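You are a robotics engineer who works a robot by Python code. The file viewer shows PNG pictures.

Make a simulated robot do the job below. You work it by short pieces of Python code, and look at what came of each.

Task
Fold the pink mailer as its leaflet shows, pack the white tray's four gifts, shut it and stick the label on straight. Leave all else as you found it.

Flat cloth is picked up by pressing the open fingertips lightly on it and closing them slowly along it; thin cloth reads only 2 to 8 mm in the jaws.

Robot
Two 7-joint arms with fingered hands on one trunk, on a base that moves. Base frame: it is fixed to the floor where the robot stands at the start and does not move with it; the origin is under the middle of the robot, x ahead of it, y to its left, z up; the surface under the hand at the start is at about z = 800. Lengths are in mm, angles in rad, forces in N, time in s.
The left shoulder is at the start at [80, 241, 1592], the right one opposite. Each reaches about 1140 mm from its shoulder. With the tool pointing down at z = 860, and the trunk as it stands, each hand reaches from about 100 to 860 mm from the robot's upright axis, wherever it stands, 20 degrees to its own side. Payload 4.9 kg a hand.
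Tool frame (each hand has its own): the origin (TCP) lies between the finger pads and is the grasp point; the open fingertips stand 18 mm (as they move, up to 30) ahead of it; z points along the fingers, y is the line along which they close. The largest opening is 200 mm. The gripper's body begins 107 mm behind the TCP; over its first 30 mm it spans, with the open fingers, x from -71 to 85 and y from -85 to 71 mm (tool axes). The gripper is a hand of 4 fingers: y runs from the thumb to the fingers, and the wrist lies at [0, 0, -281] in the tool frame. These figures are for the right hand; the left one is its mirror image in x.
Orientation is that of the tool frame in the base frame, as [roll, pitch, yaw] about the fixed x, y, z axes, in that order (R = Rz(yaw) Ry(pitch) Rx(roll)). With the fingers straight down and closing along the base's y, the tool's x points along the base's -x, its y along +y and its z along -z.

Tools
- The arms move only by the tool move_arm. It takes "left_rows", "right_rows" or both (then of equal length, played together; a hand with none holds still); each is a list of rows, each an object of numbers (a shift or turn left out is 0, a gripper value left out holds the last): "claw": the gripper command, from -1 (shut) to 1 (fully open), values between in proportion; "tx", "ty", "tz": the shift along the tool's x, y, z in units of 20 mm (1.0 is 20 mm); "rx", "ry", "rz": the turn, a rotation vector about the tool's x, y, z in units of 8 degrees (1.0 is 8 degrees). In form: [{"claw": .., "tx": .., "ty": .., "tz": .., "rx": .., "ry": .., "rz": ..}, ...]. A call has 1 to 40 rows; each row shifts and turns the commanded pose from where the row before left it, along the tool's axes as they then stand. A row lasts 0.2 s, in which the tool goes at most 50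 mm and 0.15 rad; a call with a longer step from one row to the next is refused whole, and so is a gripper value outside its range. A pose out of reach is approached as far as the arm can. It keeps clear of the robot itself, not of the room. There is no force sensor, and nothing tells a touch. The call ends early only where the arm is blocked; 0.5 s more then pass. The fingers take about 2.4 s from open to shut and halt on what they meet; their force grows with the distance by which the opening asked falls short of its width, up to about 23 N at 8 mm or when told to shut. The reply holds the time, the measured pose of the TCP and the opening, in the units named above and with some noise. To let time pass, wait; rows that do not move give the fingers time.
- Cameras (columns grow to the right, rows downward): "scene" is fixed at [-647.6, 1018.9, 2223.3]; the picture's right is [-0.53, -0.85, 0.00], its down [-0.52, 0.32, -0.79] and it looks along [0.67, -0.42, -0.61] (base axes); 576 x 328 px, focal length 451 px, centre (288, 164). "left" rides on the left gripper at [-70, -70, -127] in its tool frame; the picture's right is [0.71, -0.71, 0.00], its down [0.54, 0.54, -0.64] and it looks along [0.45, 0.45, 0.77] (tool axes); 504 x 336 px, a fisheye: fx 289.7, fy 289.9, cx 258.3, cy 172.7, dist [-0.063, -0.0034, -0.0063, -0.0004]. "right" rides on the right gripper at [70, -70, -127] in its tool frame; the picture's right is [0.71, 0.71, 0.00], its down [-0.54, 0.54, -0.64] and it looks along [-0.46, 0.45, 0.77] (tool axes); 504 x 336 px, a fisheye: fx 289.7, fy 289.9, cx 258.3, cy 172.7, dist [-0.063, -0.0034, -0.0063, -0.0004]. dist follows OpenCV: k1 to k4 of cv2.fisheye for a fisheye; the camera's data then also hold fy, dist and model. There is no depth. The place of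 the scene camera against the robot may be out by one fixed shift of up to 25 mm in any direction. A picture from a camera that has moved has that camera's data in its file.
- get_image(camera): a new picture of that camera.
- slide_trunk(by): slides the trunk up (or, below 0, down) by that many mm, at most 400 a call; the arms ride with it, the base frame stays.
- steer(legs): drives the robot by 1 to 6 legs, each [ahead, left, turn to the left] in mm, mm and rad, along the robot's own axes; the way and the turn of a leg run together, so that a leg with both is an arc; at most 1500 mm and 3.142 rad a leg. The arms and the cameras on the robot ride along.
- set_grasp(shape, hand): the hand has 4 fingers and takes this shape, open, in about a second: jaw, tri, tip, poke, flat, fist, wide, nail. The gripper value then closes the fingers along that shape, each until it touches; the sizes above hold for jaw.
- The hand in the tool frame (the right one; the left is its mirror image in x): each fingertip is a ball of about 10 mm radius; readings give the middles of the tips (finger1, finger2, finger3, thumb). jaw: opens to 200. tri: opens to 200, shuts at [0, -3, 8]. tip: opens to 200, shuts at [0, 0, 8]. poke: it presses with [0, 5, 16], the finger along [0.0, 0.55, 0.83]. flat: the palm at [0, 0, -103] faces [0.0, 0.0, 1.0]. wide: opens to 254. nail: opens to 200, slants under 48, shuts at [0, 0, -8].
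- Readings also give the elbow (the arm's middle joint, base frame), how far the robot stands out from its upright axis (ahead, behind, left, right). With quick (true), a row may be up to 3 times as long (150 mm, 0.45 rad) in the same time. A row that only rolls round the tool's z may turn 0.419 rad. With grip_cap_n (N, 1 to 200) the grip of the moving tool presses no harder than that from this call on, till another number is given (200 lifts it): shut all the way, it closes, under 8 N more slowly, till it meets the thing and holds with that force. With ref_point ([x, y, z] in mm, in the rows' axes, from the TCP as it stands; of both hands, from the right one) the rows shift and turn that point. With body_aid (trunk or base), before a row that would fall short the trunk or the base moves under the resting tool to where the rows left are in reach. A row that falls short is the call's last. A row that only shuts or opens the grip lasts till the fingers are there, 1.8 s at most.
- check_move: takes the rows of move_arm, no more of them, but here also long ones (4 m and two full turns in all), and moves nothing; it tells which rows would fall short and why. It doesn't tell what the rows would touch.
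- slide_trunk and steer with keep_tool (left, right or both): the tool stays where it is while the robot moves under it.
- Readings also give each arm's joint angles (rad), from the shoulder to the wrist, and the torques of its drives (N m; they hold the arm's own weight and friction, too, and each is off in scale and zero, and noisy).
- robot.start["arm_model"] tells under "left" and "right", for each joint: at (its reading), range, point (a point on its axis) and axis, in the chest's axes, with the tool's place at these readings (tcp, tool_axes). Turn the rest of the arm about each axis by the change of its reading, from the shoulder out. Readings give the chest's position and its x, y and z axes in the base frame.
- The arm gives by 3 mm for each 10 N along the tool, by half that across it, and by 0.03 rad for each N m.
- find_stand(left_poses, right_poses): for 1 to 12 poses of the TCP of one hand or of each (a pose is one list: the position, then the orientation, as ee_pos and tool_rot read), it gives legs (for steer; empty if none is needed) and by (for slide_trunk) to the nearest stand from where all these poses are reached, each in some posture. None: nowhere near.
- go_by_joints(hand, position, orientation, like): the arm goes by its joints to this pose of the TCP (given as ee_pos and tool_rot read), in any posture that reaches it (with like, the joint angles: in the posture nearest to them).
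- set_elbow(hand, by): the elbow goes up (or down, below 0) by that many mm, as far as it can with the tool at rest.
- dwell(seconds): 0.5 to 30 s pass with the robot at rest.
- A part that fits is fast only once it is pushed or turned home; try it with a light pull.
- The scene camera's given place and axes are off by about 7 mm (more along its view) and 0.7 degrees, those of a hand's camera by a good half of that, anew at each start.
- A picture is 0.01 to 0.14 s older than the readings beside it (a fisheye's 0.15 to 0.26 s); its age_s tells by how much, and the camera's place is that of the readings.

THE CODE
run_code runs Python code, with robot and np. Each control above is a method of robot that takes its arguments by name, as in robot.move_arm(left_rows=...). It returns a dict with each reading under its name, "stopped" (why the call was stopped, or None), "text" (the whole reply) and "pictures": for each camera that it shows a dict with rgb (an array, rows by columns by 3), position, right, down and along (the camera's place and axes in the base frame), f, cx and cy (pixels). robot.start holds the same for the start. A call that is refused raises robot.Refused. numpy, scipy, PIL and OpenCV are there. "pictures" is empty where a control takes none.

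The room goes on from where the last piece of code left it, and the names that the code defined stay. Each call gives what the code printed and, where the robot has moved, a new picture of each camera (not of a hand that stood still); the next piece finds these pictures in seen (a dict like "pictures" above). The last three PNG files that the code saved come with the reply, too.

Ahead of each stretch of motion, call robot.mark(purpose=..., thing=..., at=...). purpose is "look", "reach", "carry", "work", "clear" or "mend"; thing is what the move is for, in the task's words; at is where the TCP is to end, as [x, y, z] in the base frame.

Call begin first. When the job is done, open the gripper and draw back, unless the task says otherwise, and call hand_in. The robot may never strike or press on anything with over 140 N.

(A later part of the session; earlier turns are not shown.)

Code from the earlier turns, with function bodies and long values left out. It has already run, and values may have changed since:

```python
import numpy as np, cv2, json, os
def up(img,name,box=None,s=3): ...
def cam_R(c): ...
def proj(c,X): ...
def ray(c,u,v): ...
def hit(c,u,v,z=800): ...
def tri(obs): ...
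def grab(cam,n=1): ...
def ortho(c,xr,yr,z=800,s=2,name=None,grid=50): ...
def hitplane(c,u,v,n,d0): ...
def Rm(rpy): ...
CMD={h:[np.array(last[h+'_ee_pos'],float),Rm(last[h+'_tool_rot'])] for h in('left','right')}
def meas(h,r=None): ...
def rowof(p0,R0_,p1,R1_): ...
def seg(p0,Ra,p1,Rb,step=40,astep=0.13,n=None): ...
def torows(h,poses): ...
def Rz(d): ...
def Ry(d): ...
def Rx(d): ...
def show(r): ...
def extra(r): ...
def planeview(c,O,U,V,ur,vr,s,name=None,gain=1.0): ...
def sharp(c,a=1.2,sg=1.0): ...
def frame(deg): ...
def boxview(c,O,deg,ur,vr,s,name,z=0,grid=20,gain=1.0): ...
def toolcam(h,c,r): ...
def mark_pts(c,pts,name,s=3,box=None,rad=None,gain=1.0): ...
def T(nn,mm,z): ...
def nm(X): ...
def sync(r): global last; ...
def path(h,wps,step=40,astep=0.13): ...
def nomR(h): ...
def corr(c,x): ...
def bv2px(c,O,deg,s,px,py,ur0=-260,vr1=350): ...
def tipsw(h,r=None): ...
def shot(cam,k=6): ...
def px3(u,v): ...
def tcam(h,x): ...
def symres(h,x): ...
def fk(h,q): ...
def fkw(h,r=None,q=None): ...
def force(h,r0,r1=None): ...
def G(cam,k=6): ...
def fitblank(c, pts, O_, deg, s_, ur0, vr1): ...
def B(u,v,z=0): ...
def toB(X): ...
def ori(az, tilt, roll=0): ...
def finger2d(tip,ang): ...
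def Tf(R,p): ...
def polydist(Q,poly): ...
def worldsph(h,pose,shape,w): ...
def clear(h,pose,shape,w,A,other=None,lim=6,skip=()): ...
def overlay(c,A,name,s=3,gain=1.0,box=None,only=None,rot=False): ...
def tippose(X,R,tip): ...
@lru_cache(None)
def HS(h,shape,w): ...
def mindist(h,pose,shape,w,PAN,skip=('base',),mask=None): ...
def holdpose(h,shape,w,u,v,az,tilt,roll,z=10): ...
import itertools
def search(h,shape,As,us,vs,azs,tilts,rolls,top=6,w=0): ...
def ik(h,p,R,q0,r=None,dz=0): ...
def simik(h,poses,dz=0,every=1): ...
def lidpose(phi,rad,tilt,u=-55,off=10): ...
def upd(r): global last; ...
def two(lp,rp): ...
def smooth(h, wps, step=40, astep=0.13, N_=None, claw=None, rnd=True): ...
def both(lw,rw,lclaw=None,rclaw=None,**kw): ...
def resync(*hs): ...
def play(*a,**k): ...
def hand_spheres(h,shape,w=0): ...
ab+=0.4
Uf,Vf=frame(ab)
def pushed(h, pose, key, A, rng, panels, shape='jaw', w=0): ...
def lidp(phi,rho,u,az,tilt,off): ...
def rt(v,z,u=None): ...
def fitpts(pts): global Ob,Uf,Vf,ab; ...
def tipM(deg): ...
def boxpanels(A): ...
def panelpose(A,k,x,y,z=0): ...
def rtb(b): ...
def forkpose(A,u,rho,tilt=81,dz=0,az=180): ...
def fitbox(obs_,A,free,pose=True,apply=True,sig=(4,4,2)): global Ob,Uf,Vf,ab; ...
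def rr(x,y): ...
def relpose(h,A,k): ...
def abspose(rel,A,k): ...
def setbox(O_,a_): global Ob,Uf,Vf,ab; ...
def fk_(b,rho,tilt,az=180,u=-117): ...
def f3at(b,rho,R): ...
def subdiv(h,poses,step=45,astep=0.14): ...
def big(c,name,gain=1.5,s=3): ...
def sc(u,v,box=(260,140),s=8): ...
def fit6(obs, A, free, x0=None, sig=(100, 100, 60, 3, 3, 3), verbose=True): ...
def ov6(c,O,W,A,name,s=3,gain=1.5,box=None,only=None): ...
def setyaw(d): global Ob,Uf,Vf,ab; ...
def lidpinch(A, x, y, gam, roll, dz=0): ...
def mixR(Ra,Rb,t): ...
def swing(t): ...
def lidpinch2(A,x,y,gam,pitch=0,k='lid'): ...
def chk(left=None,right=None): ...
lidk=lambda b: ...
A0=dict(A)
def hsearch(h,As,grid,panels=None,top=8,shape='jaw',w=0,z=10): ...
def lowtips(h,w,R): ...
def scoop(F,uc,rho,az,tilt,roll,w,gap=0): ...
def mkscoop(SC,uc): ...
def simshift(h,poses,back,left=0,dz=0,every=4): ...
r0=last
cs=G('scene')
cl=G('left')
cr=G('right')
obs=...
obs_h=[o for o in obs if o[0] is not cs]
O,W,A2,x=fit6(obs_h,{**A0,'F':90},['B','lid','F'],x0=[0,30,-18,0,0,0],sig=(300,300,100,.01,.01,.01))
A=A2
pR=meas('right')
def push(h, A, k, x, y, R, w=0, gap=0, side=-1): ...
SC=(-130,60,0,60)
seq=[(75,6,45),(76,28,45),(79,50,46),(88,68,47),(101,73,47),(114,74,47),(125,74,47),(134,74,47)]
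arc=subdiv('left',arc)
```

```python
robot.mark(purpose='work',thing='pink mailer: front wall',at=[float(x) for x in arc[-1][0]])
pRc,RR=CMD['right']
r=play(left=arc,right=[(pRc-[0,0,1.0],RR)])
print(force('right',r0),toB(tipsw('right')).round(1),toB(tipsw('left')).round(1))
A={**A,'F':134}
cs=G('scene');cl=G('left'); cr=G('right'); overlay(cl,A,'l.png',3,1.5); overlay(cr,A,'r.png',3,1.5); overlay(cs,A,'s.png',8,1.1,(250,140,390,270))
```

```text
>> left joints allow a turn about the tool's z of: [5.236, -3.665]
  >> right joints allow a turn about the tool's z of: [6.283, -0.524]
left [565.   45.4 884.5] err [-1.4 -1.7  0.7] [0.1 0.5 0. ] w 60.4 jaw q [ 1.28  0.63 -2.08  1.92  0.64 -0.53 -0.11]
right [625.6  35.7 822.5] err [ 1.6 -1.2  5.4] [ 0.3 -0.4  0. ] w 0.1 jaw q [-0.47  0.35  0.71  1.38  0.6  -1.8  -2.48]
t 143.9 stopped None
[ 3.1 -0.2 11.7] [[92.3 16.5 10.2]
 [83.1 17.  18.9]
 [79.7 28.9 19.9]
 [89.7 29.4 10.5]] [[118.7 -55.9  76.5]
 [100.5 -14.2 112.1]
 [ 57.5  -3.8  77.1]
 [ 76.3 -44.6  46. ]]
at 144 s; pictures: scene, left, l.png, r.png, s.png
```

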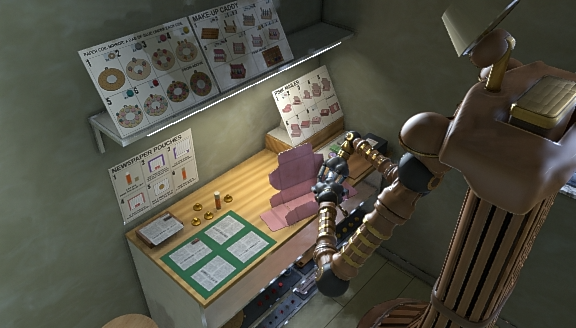

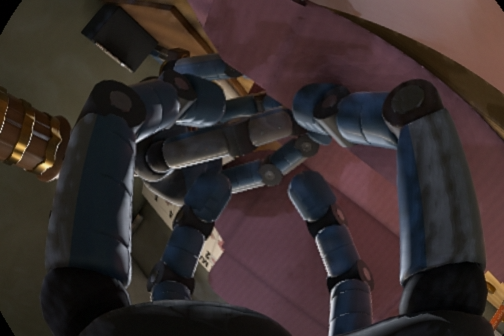

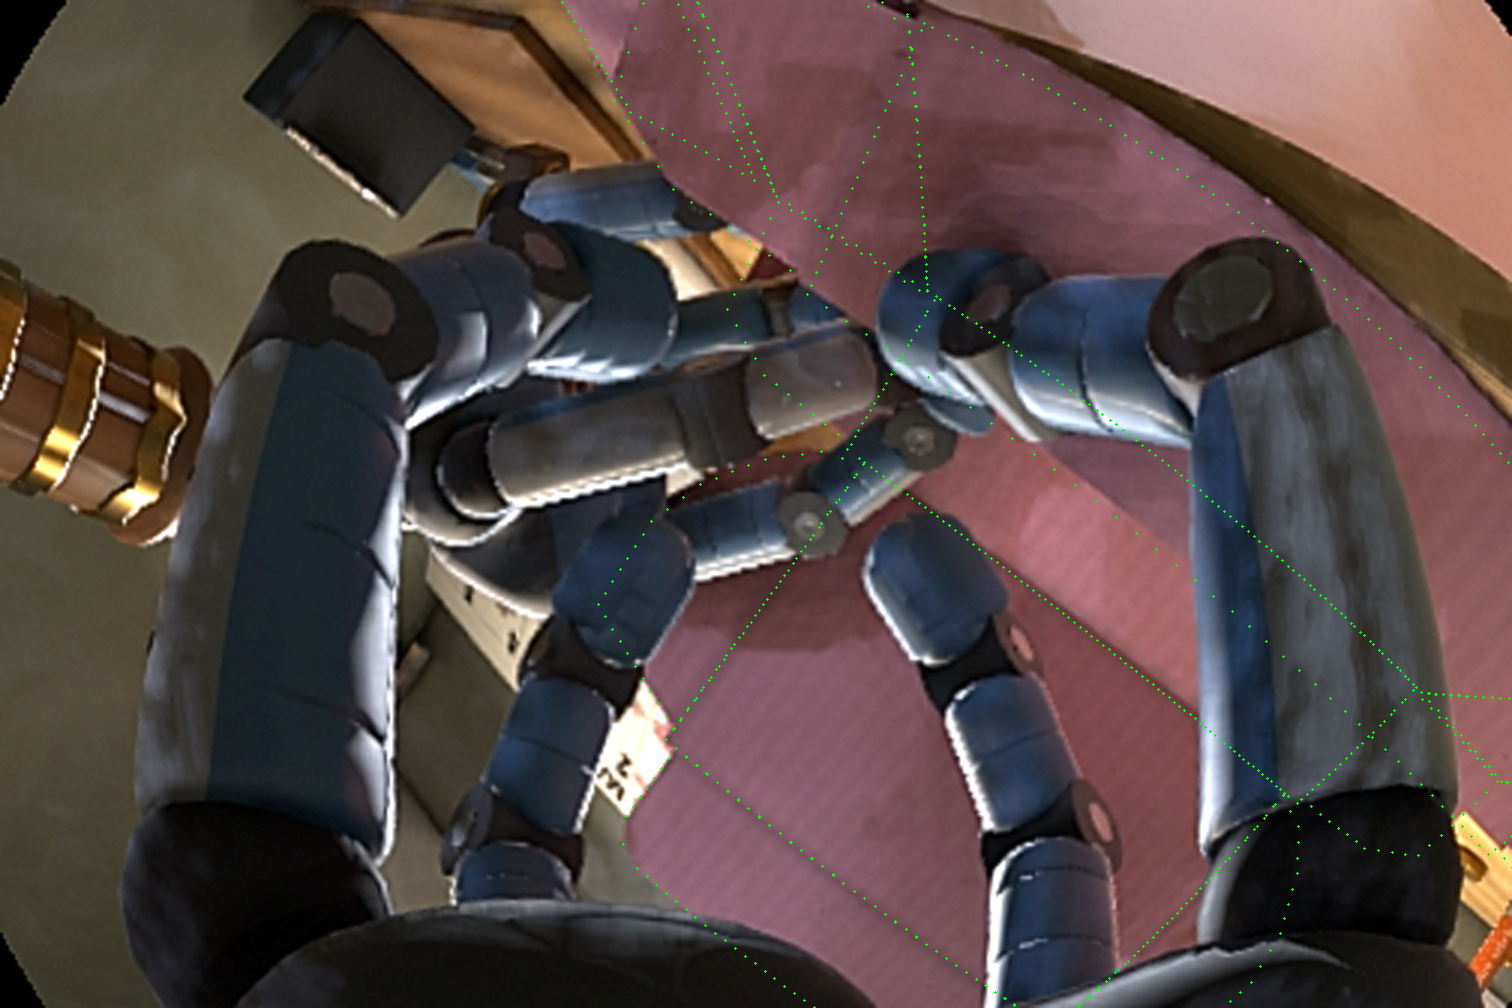

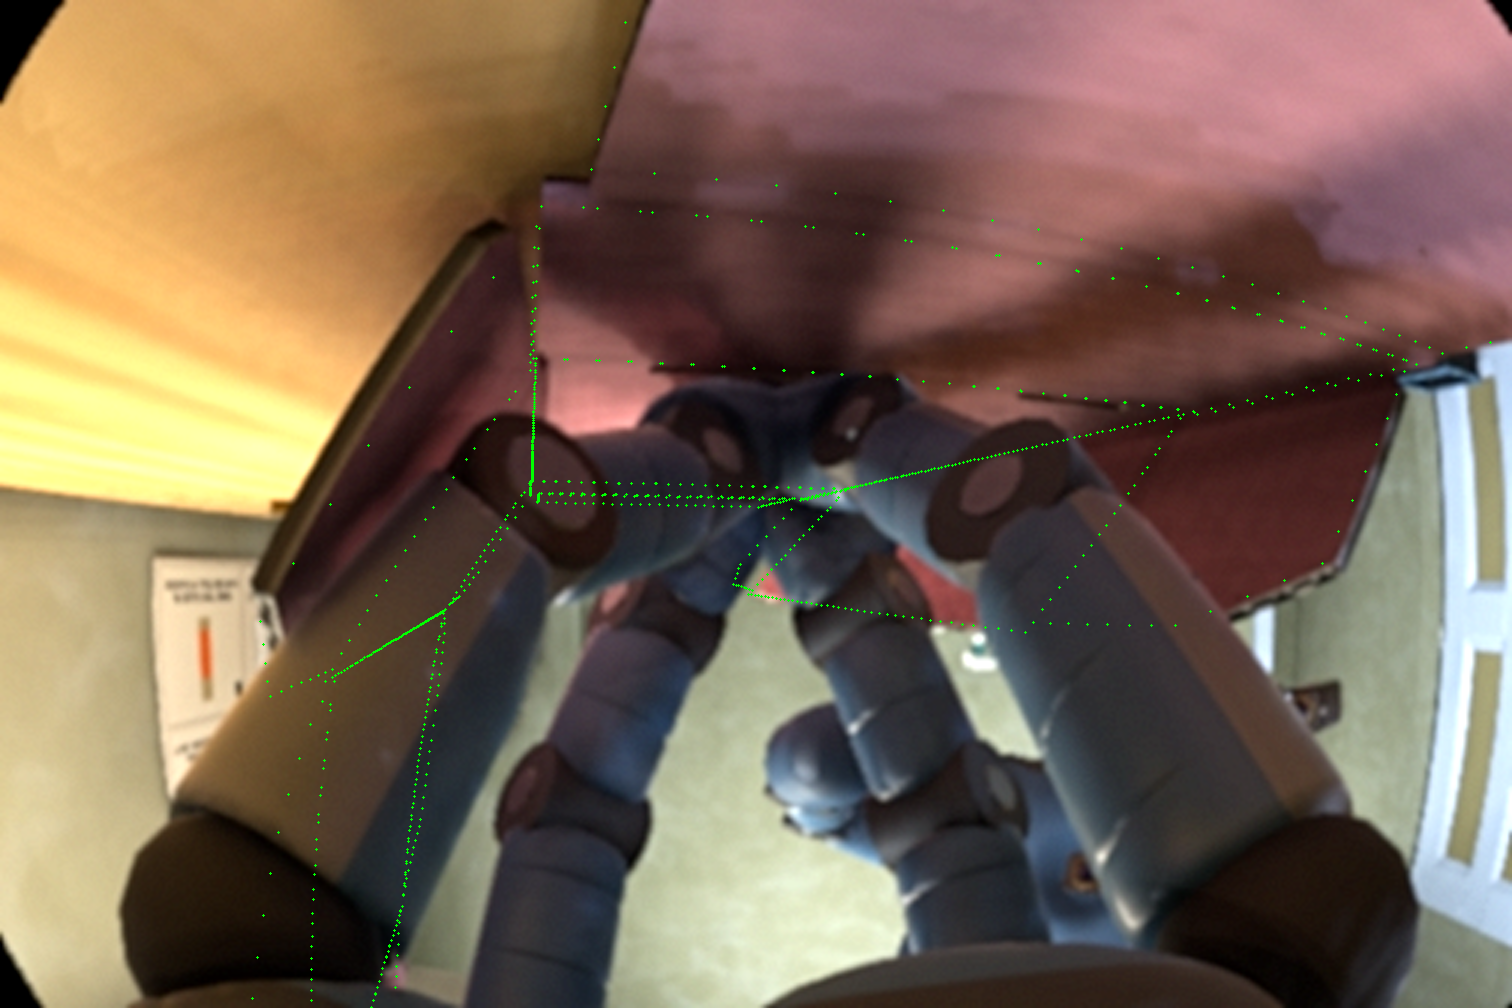

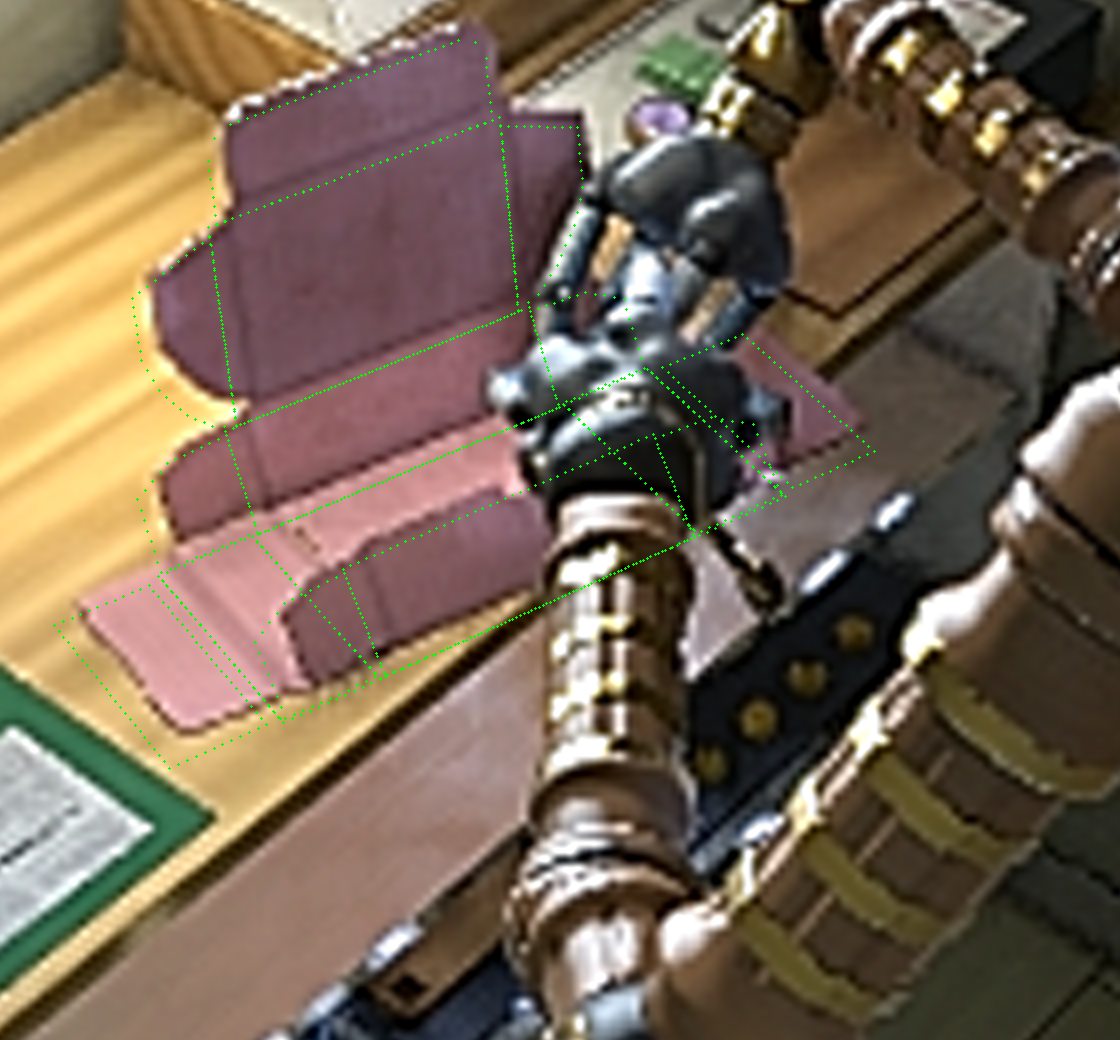

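```python
AR={'B':63,'lid':24,'F':67}
def bundle(h,A,k,x,y,R,gap=0):
    # shut hand: centre of the tips over (x,y) of panel k, backed off along the normal until only just touching
    P,names=HS(h,'jaw',0); X,Rp=panelpose(A,k,x,y,-1); poly=boxpanels(A)[k][1]; X0,_=panelpose(A,k,0,0,-1)
    for d in np.arange(45,5,-0.5):
        p=X-Rp[:,2]*d-R@[0,0,9]; Lc=(p+P[:,:3]@R.T-X0)@Rp; dd=np.hypot(polydist(Lc[:,:2],poly),Lc[:,2])-P[:,3]-1
        if dd.min()<0: break
    i=dd.argmin(); return (p-Rp[:,2]*gap,R),(names[i],Lc[i,:2].round().tolist(),d)
sgn=lambda k:np.sign(boxpanels({})[k][1][2,0])
def reach(h,ps,dz=0):
    sh=fkw(h)[2][1]+[0,0,dz]; wr=ps[0]+ps[1]@[0,0,-211]; return round(np.linalg.norm(ps[0]+ps[1]@[0,0,-281]-sh))
for k,wall,w0 in(('eBL','B',63),('eFL','F',67)):
  print(k)
  for az,tilt,roll in itertools.product([-135,-155,180],[35,50],[45,90,135]):
    R=ori(az,tilt,roll); out=[];rc=0;worst=(99,)
    for e,dw in((0,0),(30,12),(70,8),(105,-4),(135,-10)):
        A_={**AR,k:e,wall:w0+dw}; ps,inf=bundle('left',A_,k,sgn(k)*30,52,R); out.append(inf[0]+':%d'%inf[2]); rc=max(rc,reach('left',ps))
        c=clear('left',ps,'jaw',0,A_,lim=50,skip=(k,'eBL','eFL'))
        if c and c[0][2]<worst[0]: worst=(c[0][2],e)+c[0][:2]
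    print('  ',az,tilt,roll,out,rc,worst)
print(nm(fkw('left')[2][1]),nm(fkw('right')[2][1]))
```

```text
eBL
   -135 35 45 ['thm:45', 'f1m:38', 'f1m:30', 'f1tip:20', 'f1tip:16'] 763 (-7, 0, 'table', 'f3tip')
   -135 35 90 ['thm:45', 'thm:45', 'thd:26', 'f1tip:18', 'f1tip:17'] 763 (-9, 0, 'table', 'f3tip')
   -135 35 135 ['f3m:45', 'thm:38', 'thm:30', 'thtip:20', 'thtip:16'] 763 (-7, 0, 'table', 'f2tip')
   -135 50 45 ['f1m:45', 'f1m:38', 'f1d:26', 'f1tip:19', 'f1tip:15'] 773 (-8, 0, 'table', 'f3tip')
   -135 50 90 ['thm:45', 'thm:45', 'thd:24', 'thtip:17', 'f1tip:15'] 773 (-10, 0, 'table', 'f3tip')
   -135 50 135 ['thm:45', 'thm:38', 'thd:26', 'thtip:19', 'thtip:15'] 773 (-8, 0, 'table', 'f2tip')
   -155 35 45 ['f1m:45', 'f1m:36', 'f1d:27', 'f1tip:18', 'f2tip:17'] 812 (-7, 0, 'table', 'f3tip')
   -155 35 90 ['thm:45', 'thm:39', 'f1d:20', 'f1tip:19', 'f1tip:17'] 812 (-9, 0, 'table', 'f3tip')
   -155 35 135 ['thm:45', 'thm:36', 'thd:27', 'thtip:18', 'f1tip:17'] 812 (-7, 0, 'table', 'f2tip')
   -155 50 45 ['f1m:45', 'f1m:34', 'f1d:22', 'f1tip:17', 'f2tip:16'] 836 (-8, 0, 'table', 'f3tip')
   -155 50 90 ['thm:45', 'thm:35', 'thd:19', 'f1tip:17', 'f1tip:15'] 836 (-10, 0, 'table', 'f3tip')
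   -155 50 135 ['thm:45', 'thm:34', 'thd:22', 'thtip:17', 'f1tip:16'] 836 (-8, 0, 'table', 'f2tip')
   180 35 45 ['f1m:45', 'f1m:33', 'f1d:21', 'f2tip:18', 'f2tip:18'] 875 (-7, 0, 'table', 'f3tip')
   180 35 90 ['thm:45', 'thd:26', 'f1d:22', 'f1tip:19', 'f2tip:18'] 875 (-9, 0, 'table', 'f3tip')
   180 35 135 ['thm:45', 'thm:33', 'thd:21', 'f1tip:18', 'f1tip:18'] 875 (-7, 0, 'table', 'f2tip')
   180 50 45 ['f1m:45', 'f1m:29', 'f1tip:19', 'f2tip:17', 'f2tip:17'] 917 (-8, 0, 'table', 'f3tip')
   180 50 90 ['thm:41', 'thd:23', 'f1tip:19', 'f1tip:17', 'f2tip:18'] 914 (-8, 0, 'table', 'f3tip')
   180 50 135 ['thm:45', 'thm:29', 'thtip:19', 'f1tip:17', 'f1tip:17'] 917 (-8, 0, 'table', 'f2tip')
eFL
   -135 35 45 ['f2m:35', 'f2d:22', 'f1m:24', 'f1d:23', 'thm:23'] 618 (1, 0, 'table', 'f3tip')
   -135 35 90 ['f1m:30', 'f1d:24', 'f1d:21', 'thm:25', 'thm:27'] 618 (1, 0, 'table', 'f3tip')
   -135 35 135 ['f1m:35', 'f1d:22', 'thm:24', 'thd:23', 'f3m:23'] 618 (1, 0, 'table', 'f2tip')
   -135 50 45 ['f2m:29', 'f2tip:19', 'f1tip:19', 'f1d:21', 'thm:27'] 635 (2, 0, 'table', 'f3tip')
   -135 50 90 ['f1d:23', 'f1tip:19', 'f1tip:18', 'thm:23', 'thm:28'] 635 (2, 0, 'table', 'f3tip')
   -135 50 135 ['f1m:29', 'f1tip:19', 'thtip:19', 'thd:21', 'f3m:27'] 635 (2, 0, 'table', 'f2tip')
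   -155 35 45 ['f2m:41', 'f2d:26', 'f1d:19', 'f1d:21', 'f1tip:18'] 665 (-1, 0, 'table', 'f3tip')
   -155 35 90 ['f2m:31', 'f1d:23', 'f1d:22', 'thtip:18', 'thm:22'] 665 (1, 0, 'table', 'f3tip')
   -155 35 135 ['f1m:41', 'f1d:26', 'thd:19', 'thd:21', 'thtip:18'] 665 (-1, 0, 'table', 'f2tip')
   -155 50 45 ['f2m:35', 'f2d:21', 'f1tip:18', 'f1tip:19', 'thtip:18'] 696 (0, 0, 'table', 'f3tip')
   -155 50 90 ['f2d:26', 'f1tip:18', 'f1tip:19', 'thtip:18', 'thm:21'] 696 (1, 0, 'table', 'f3tip')
   -155 50 135 ['f1m:35', 'f1d:21', 'thtip:18', 'thtip:19', 'f3tip:18'] 696 (0, 0, 'table', 'f2tip')
   180 35 45 ['f2m:45', 'f2m:32', 'f2d:21', 'f1tip:19', 'f1tip:19'] 726 (-3, 0, 'table', 'f3tip')
   180 35 90 ['f2m:45', 'f2d:25', 'f1d:22', 'f1tip:19', 'thtip:18'] 726 (-2, 0, 'table', 'f3tip')
   180 35 135 ['f1m:45', 'f1m:32', 'f1d:21', 'thtip:19', 'thtip:19'] 726 (-3, 0, 'table', 'f2tip')
   180 50 45 ['f2m:43', 'f2d:27', 'f2tip:19', 'f1tip:18', 'f1tip:17'] 772 (-3, 0, 'table', 'f3tip')
   180 50 90 ['f2m:40', 'f2d:23', 'f1tip:19', 'f1tip:17', 'thtip:18'] 772 (-4, 0, 'table', 'f3d')
   180 50 135 ['f1m:43', 'f1d:27', 'f1tip:19', 'thtip:18', 'thtip:17'] 772 (-3, 0, 'table', 'f2tip')
[  33.5  180.5 1435.3] [  29.3 -301.3 1435.3]
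at 144 s; pictures: none, as the robot has not moved
```

```python
def earpath(h,k,wall,w0,R,spec,AR_):
    out=[]
    for e,dw,x,y in spec:
        A_={**AR_,k:e,wall:w0+dw}; ps,inf=bundle(h,A_,k,sgn(k)*x,y,R if not callable(R) else R(e))
        c=clear(h,ps,'jaw',0,A_,lim=14,skip=(k,)); out.append(ps); print('   ',e,toB(ps[0]+ps[1]@[0,0,9]).round(),inf,reach(h,ps),c[:3])
    return out
spec=[(0,0,44,62),(15,8,42,58),(40,12,38,54),(70,8,34,52),(100,0,32,50),(120,-6,32,50),(138,-10,32,50)]
for az,tilt,roll in [(180,55,45),(-170,60,45),(-165,65,45)]:
    print(az,tilt,roll); earpath('left','eBL','B',63,ori(az,tilt,roll),spec,AR)
for az,tilt,roll in [(-165,55,45),(180,55,45)]:
    print(az,tilt,roll); earpath('left','eFL','F',67,ori(az,tilt,roll),spec,AR)
hsearch('right',[AR],[[-10,10],[0,10,20],[-30,-15,0],[25,35,45],[45]],panels=('F','eFR','B','eBR','lid','dR','tuck'))
```

```text
180 55 45
    0 [-168.  115.   25.] ('f1d', [56.0, 66.0], np.float64(30.0)) 921 [('table', 'f3tip', 11)]
    15 [-169.   92.   36.] ('f1d', [53.0, 63.0], np.float64(26.0)) 898 []
    40 [-162.   61.   41.] ('f1d', [50.0, 65.0], np.float64(22.5)) 869 []
    70 [-143.   39.   46.] ('f1tip', [36.0, 58.0], np.float64(19.0)) 842 []
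    100 [-115.   35.   52.] ('f2tip', [39.0, 47.0], np.float64(17.0)) 826 []
    120 [-97.  41.  55.] ('f2tip', [40.0, 50.0], np.float64(17.5)) 822 []
    138 [-81.  50.  54.] ('f2tip', [40.0, 52.0], np.float64(16.5)) 825 []
-170 60 45
    0 [-168.  117.   24.] ('f1d', [55.0, 65.0], np.float64(32.0)) 904 [('table', 'f3tip', 10)]
    15 [-169.   93.   36.] ('f1d', [52.0, 62.0], np.float64(27.0)) 880 []
    40 [-163.   62.   41.] ('f1d', [50.0, 64.0], np.float64(23.5)) 852 []
    70 [-143.   39.   46.] ('f1tip', [37.0, 57.0], np.float64(19.5)) 824 []
    100 [-114.   36.   52.] ('f1tip', [34.0, 59.0], np.float64(15.5)) 806 []
    120 [-96.  41.  55.] ('f2tip', [41.0, 49.0], np.float64(16.0)) 803 []
    138 [-80.  50.  53.] ('f3tip', [30.0, 41.0], np.float64(16.0)) 805 []
-165 65 45
    0 [-168.  118.   24.] ('f1m', [57.0, 69.0], np.float64(33.5)) 901 [('table', 'f3m', 8), ('iL', 'thp', 11), ('iL', 'thm', 12)]
    15 [-169.   93.   36.] ('f1d', [55.0, 67.0], np.float64(27.5)) 877 []
    40 [-163.   62.   41.] ('f1d', [49.0, 64.0], np.float64(23.5)) 849 []
    70 [-143.   39.   46.] ('f1tip', [37.0, 56.0], np.float64(19.5)) 821 []
    100 [-114.   36.   52.] ('f1tip', [34.0, 59.0], np.float64(16.0)) 804 []
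    120 [-95.  42.  55.] ('f2tip', [41.0, 48.0], np.float64(15.0)) 799 []
    138 [-80.  50.  53.] ('f3tip', [30.0, 41.0], np.float64(16.0)) 801 []
-165 55 45
    0 [-168. -109.   30.] ('f2d', [-54.0, 66.0], np.float64(25.5)) 710 []
    15 [-168.  -86.   38.] ('f2d', [-49.0, 61.0], np.float64(23.0)) 720 []
    40 [-161.  -56.   41.] ('f2d', [-46.0, 62.0], np.float64(20.0)) 735 []
    70 [-141.  -35.   44.] ('f2tip', [-36.0, 59.0], np.float64(17.5)) 739 []
    100 [-117.  -32.   50.] ('f1tip', [-38.0, 48.0], np.float64(18.5)) 728 []
    120 [-98. -37.  54.] ('f1tip', [-39.0, 52.0], np.float64(18.5)) 715 []
    138 [-82. -45.  53.] ('thtip', [-30.0, 43.0], np.float64(18.0)) 703 [('F', 'thm', 12)]
180 55 45
    0 [-168. -111.   29.] ('f2d', [-53.0, 63.0], np.float64(27.5)) 753 []
    15 [-169.  -88.   38.] ('f2d', [-54.0, 63.0], np.float64(25.0)) 764 []
    40 [-162.  -58.   41.] ('f2d', [-51.0, 64.0], np.float64(22.0)) 781 []
    70 [-143.  -36.   44.] ('f2tip', [-37.0, 58.0], np.float64(19.0)) 787 []
    100 [-115.  -32.   50.] ('f1tip', [-39.0, 46.0], np.float64(17.0)) 775 []
    120 [-97. -37.  53.] ('f1tip', [-39.0, 49.0], np.float64(17.5)) 763 []
    138 [-81. -46.  52.] ('f1tip', [-40.0, 52.0], np.float64(17.0)) 751 []
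    (26, 14, (-10, 0, -30, 25, 45))
    (34, 14, (-10, 0, -15, 25, 45))
    (31, 14, (-10, 0, 0, 25, 45))
    (33, 14, (-10, 10, -30, 25, 45))
    (34, 14, (-10, 10, -15, 25, 45))
    (28, 14, (-10, 20, -30, 25, 45))
    (24, 14, (-10, 20, -15, 25, 45))
    (26, 14, (10, 0, -30, 25, 45))
at 144 s; pictures: none, as the robot has not moved
```

```python
RE=ori(-170,58,45)
spec=[(0,0,43,57),(15,8,41,54),(40,12,38,49),(70,8,34,47),(100,0,32,46),(120,-6,32,46),(138,-10,32,46)]
eF=earpath('left','eFL','F',67,RE,spec,AR)
preF=(eF[0][0]-Vf*14,RE)
back=[scoop(f,74,47,*SC) for f in(140,125,105,85)]
RLc=back[-1][1]
p0,R0_=CMD['left']; CMD['left']=list(back[-1])
rest=smooth('left',[(scoop(62,66,50,*SC)),(B(0,-140,62),mixR(RLc,RE,.35)),(B(-100,-140,48),mixR(RLc,RE,.8)),preF],step=30,astep=0.1)
rest[1]=rest[1]+(-1,)
CMD['left']=[p0,R0_]
lp=subdiv('left',back)+rest; print(len(lp))
for i,q in enumerate(lp[4:]):
    ww=int(max(0,60-7*max(0,i-1))); c=clear('left',q[:2],'jaw',ww,AR,lim=8)
    if c: print(i,c[:3])
pRc,RR=CMD['right']
hp0=holdpose('right','jaw',0,0,10,-15,30,45,z=16)
rp=[(pRc,RR)]*6+smooth('right',[(pRc+[0,0,13]-Vf*3,RR),holdpose('right','jaw',0,45,12,-2,38,45,z=24),hp0],step=20,astep=0.08)
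print(len(rp))
for i,q in enumerate(rp[6:]):
    c=clear('right',q[:2],'jaw',0,AR,other=('left',lp[min(i+6,len(lp)-1)][:2],'jaw',50),lim=8,skip=('base','oR','table','sR','iR'))
    if c: print('R',i,c[:3])
N_=max(len(lp),len(rp)); pad=lambda ps,N:ps+[ps[-1][:2]]*(N-len(ps))
print(chk(pad(lp,N_),pad(rp,N_))[:200])
```

```text
0 [-163. -111.   28.] ('f2d', [-57.0, 65.0], np.float64(28.5)) 733 [('table', 'f3tip', 14)]
    15 [-165.  -88.   37.] ('f2d', [-53.0, 61.0], np.float64(24.5)) 743 []
    40 [-157.  -60.   40.] ('f2d', [-46.0, 56.0], np.float64(20.0)) 757 []
    70 [-139.  -40.   43.] ('f2tip', [-37.0, 54.0], np.float64(17.5)) 761 []
    100 [-117.  -35.   48.] ('f1tip', [-39.0, 44.0], np.float64(18.0)) 752 []
    120 [-99. -40.  52.] ('f1tip', [-39.0, 47.0], np.float64(18.0)) 740 []
    138 [-84. -48.  51.] ('thtip', [-30.0, 39.0], np.float64(17.5)) 729 [('F', 'thm', 12)]
14
1 [('F', 'f3tip', -3), ('F', 'f3d', -2), ('F', 'f3m', 2)]
2 [('F', 'f3d', 0), ('F', 'f3tip', 1), ('F', 'f3m', 2)]
3 [('F', 'f3m', 7), ('F', 'f3d', 8)]
4 [('F', 'f3m', 8)]
5 [('eFL', 'f3p', 7)]
15
R 0 [('dR', 'palm', -6)]
R 1 [('dR', 'palm', -1)]
R 2 [('dR', 'palm', 6)]
every row is in reach
left fingertips at the last pose, as now bent (base frame): [[449.0, 273.0, 856.0], [505.0, 283.0, 856.0], [499.0, 313.0, 808.0], [446.0, 303.0, 810.0]]
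right fingertips at the l
at 144 s; pictures: scene
```

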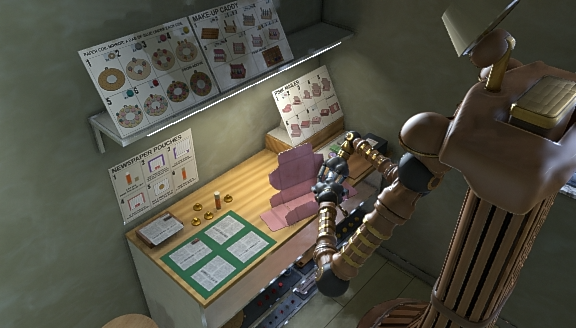

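```python
preF=(eF[0][0]-Vf*22,RE)
CMD['left']=list(back[-1])
rest=smooth('left',[(scoop(66,72,47,*SC)[0]-Vf*16+[0,0,10],RLc),(B(10,-160,78),mixR(RLc,RE,.3)),(B(-95,-162,58),mixR(RLc,RE,.8)),preF],step=29,astep=0.1)
rest[1]=rest[1]+(-1,)
CMD['left']=[p0,R0_]
lp=subdiv('left',back)+rest; print(len(lp))
bad=0
for i,q in enumerate(lp[4:]):
    for ww in (int(max(0,60-7*max(0,i-1))),int(max(0,60-4*max(0,i-1)))):
        c=clear('left',q[:2],'jaw',ww,AR,lim=5)
        if c: print(i,ww,c[:3]); bad+=c[0][2]<2
N_=max(len(lp),len(rp)); t=chk(pad(lp,N_),pad(rp,N_)); print(t[:60])
if not bad and t.startswith('every'):
    robot.mark(purpose='reach',thing='pink mailer: front left ear; hold the base in its middle',at=[float(x) for x in lp[-1][0]])
    r=play(left=lp,right=rp)
    cs=G('scene');cl=G('left'); cr=G('right'); overlay(cl,AR,'l.png',3,1.5); overlay(cr,AR,'r.png',3,1.5); overlay(cs,AR,'s.png',8,1.1,(250,140,390,270))
```

```text
15
every row is in reach
left fingertips at the last pose, as n
  >> left joints allow a turn about the tool's z of: [2.094, -4.363]
  >> right joints allow a turn about the tool's z of: [6.109, -1.396]
left [465.6 298.9 833.7] err [ 0.9 -0.9 -2.1] [-0.3  0.3 -0.1] w 0.0 jaw q [ 1.22  1.03 -2.01  1.39  2.22 -1.06 -1.05]
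right [610.4 130.3 832.7] err [0.5 0.2 0.6] [ 0.2 -0.3  0. ] w 0.1 jaw q [-0.8   0.23  0.62  1.66  0.27 -1.49 -1.65]
t 147.9 stopped None
at 151 s; pictures: scene, right, left, l.png, r.png, s.png
```

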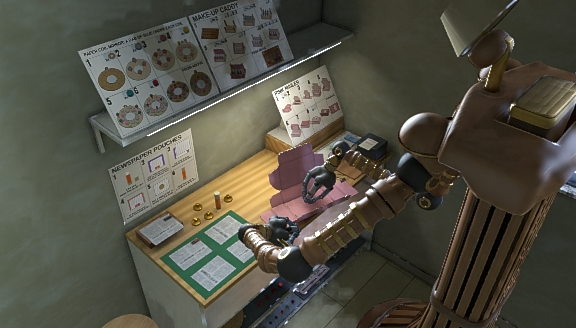

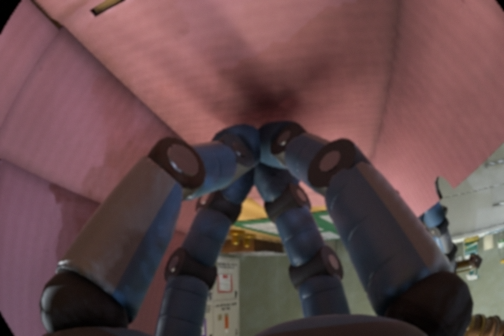

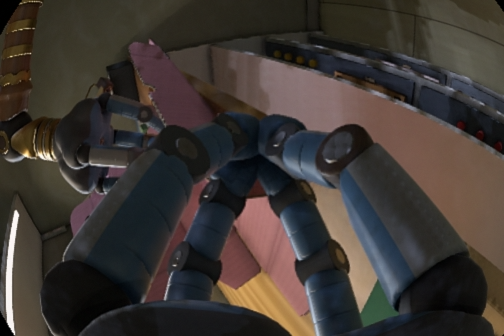

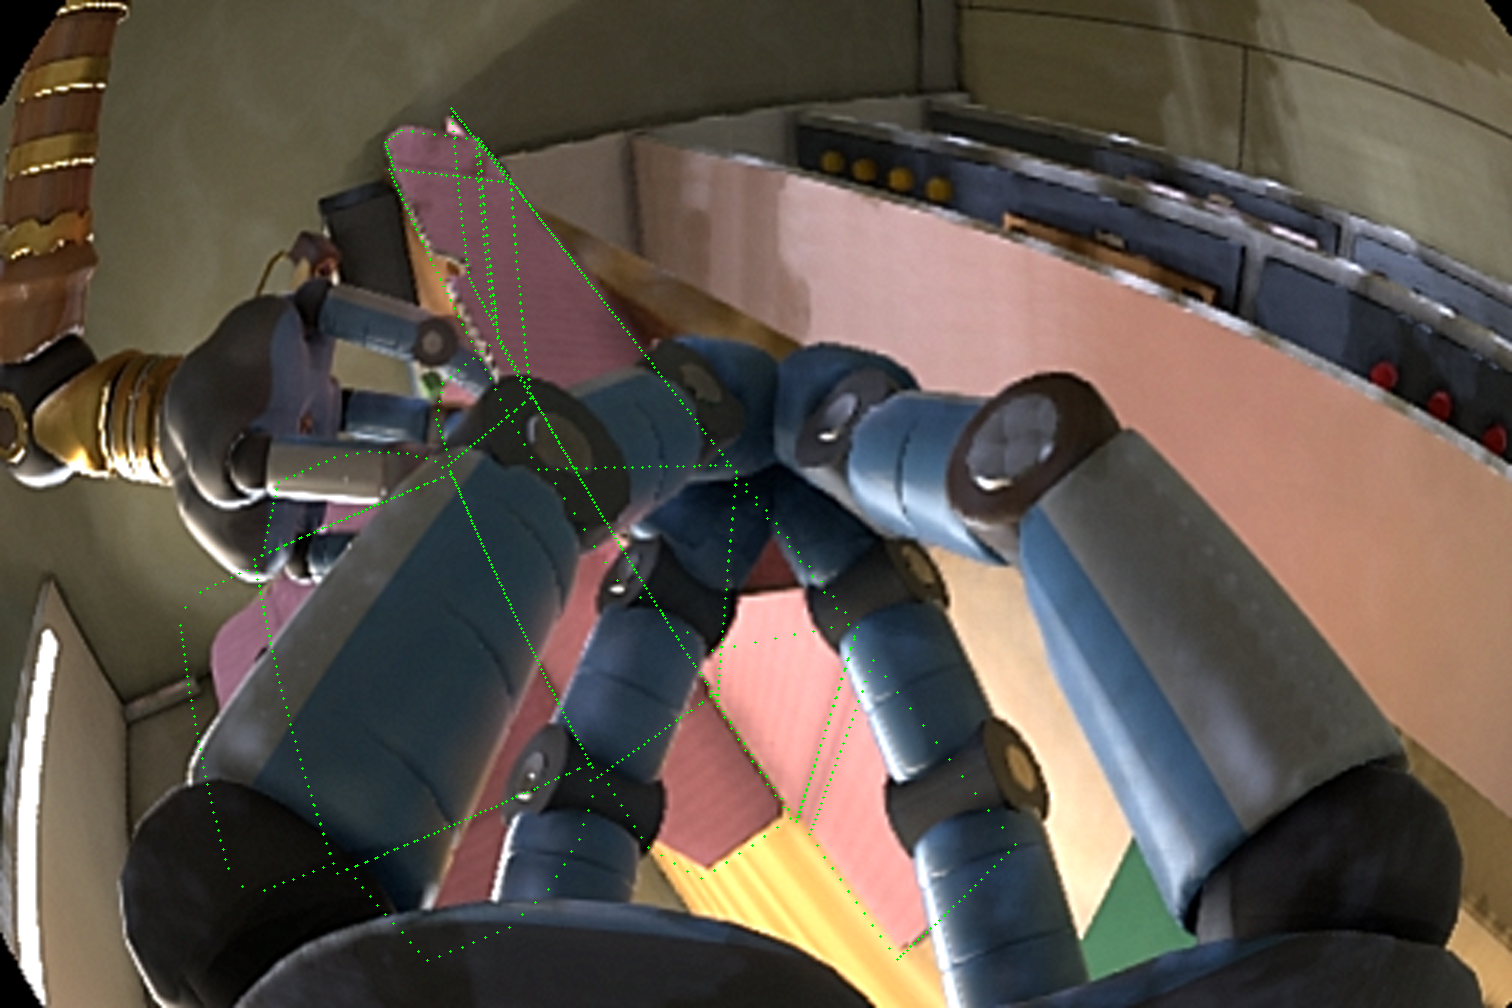

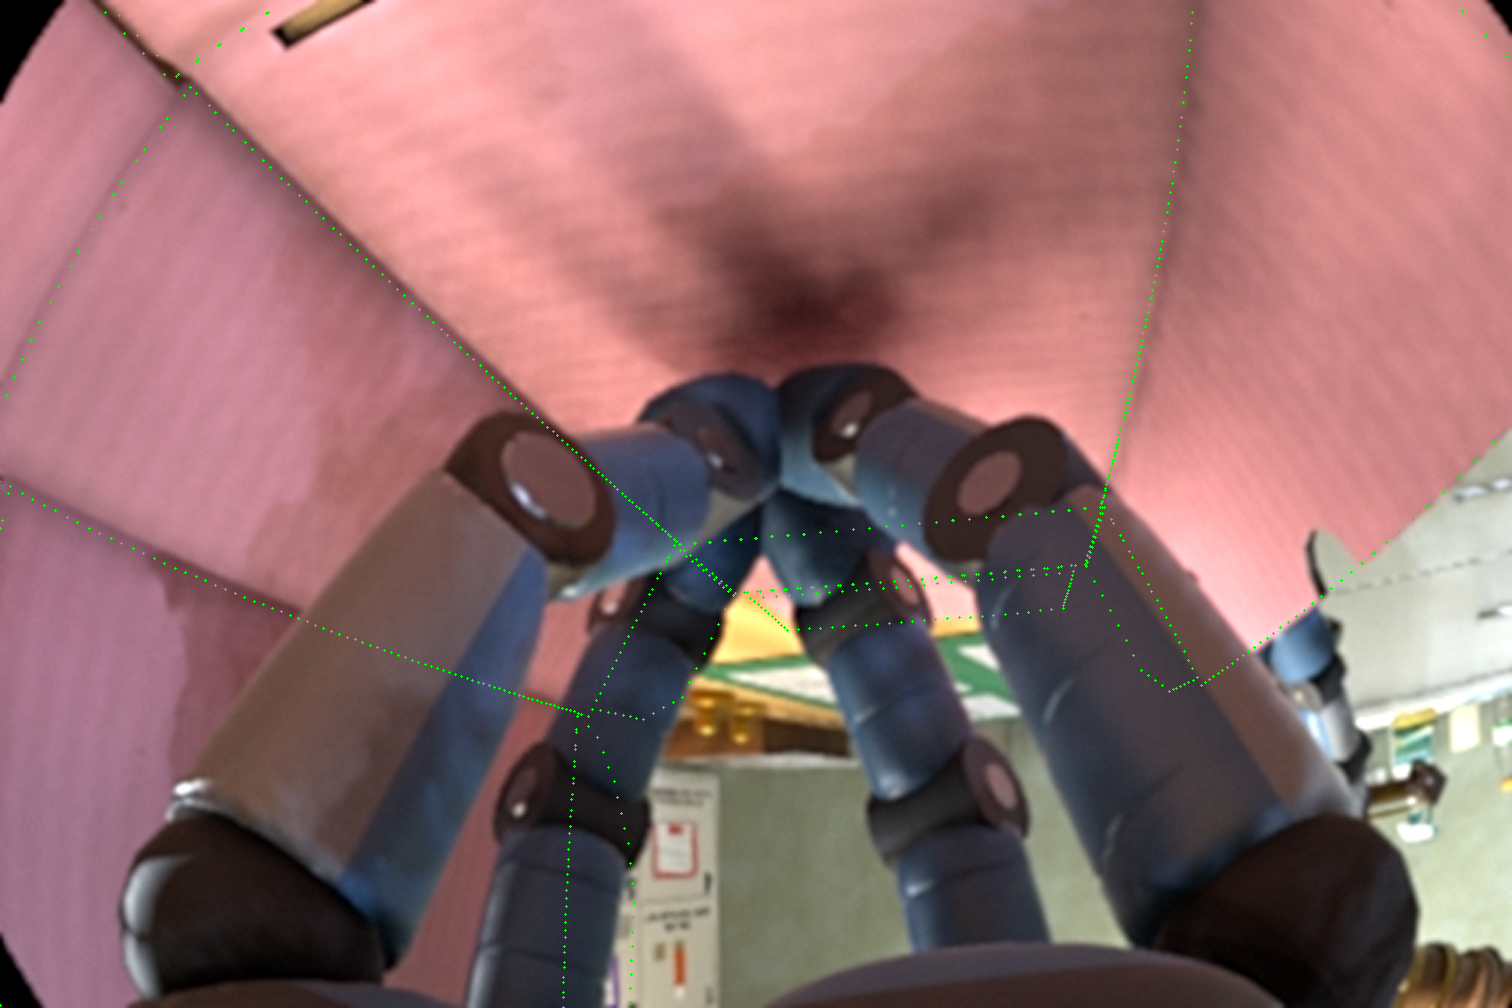

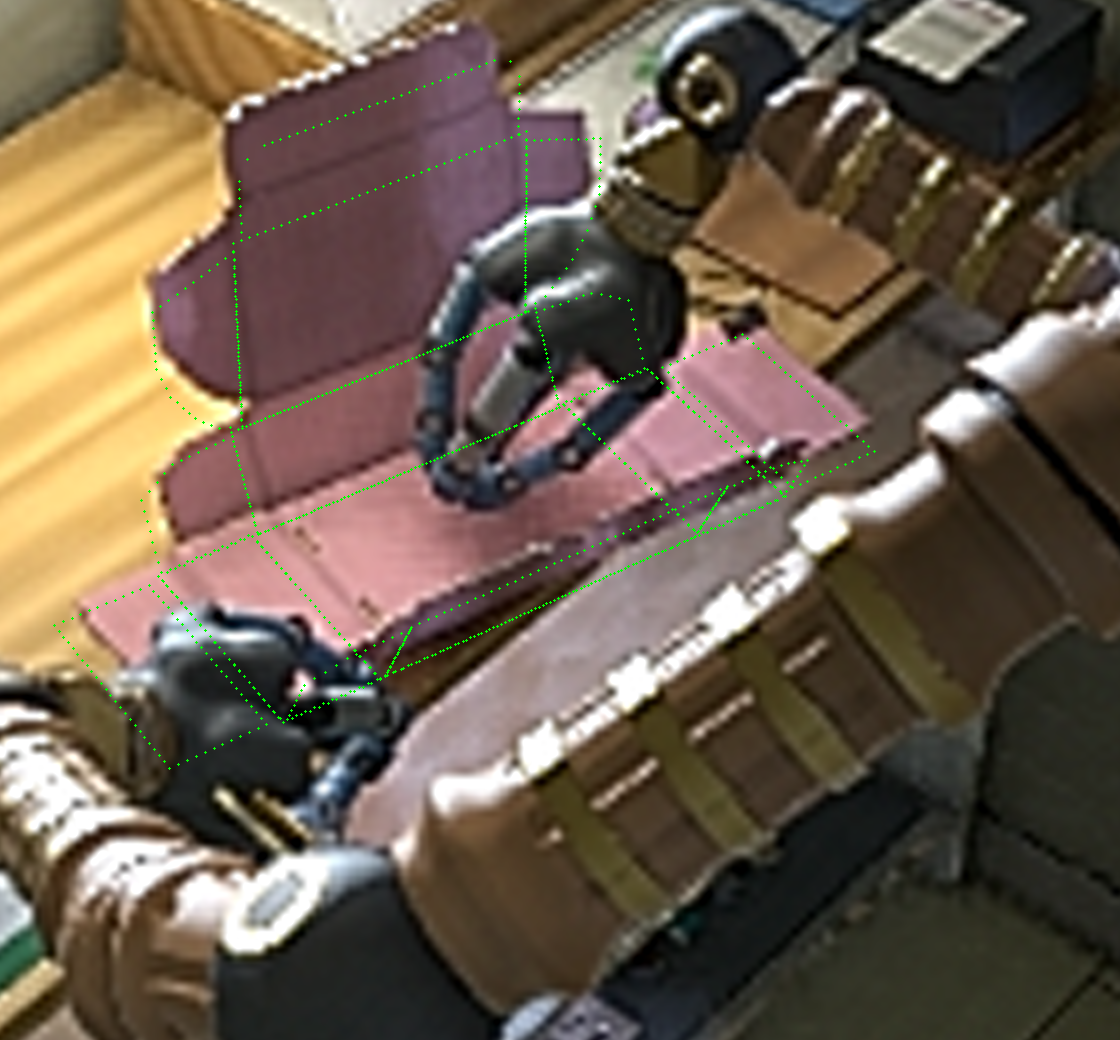

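```python
robot.mark(purpose='reach',thing='pink mailer: left ears (step nearer)',at=[float(x) for x in CMD['left'][0]])
r=robot.steer(legs=[[100,0,0]],keep_tool='both'); upd(r)
print([ (meas(h)[0]-CMD[h][0]).round(1) for h in('left','right')],r['left_joint angles'],r['right_joint angles'],r['robot x, y, heading'])
resync('left','right')
cs=G('scene');cl=G('left'); cr=G('right'); A={'B':60,'lid':19,'F':66}
overlay(cl,A,'l.png',3,1.5); overlay(cr,A,'r.png',3,1.5)
```

```text
[array([-1.7, -0.2, -0.8]), array([-3.2, -1.8,  2.3])] [1.438, 1.077, -2.189, 1.641, 2.157, -0.958, -1.033] [-0.901, -0.016, 0.546, 1.899, 0.339, -1.471, -1.454] [66.0, -44.7, 0.253]
at 157 s; pictures: scene, l.png, r.png
```

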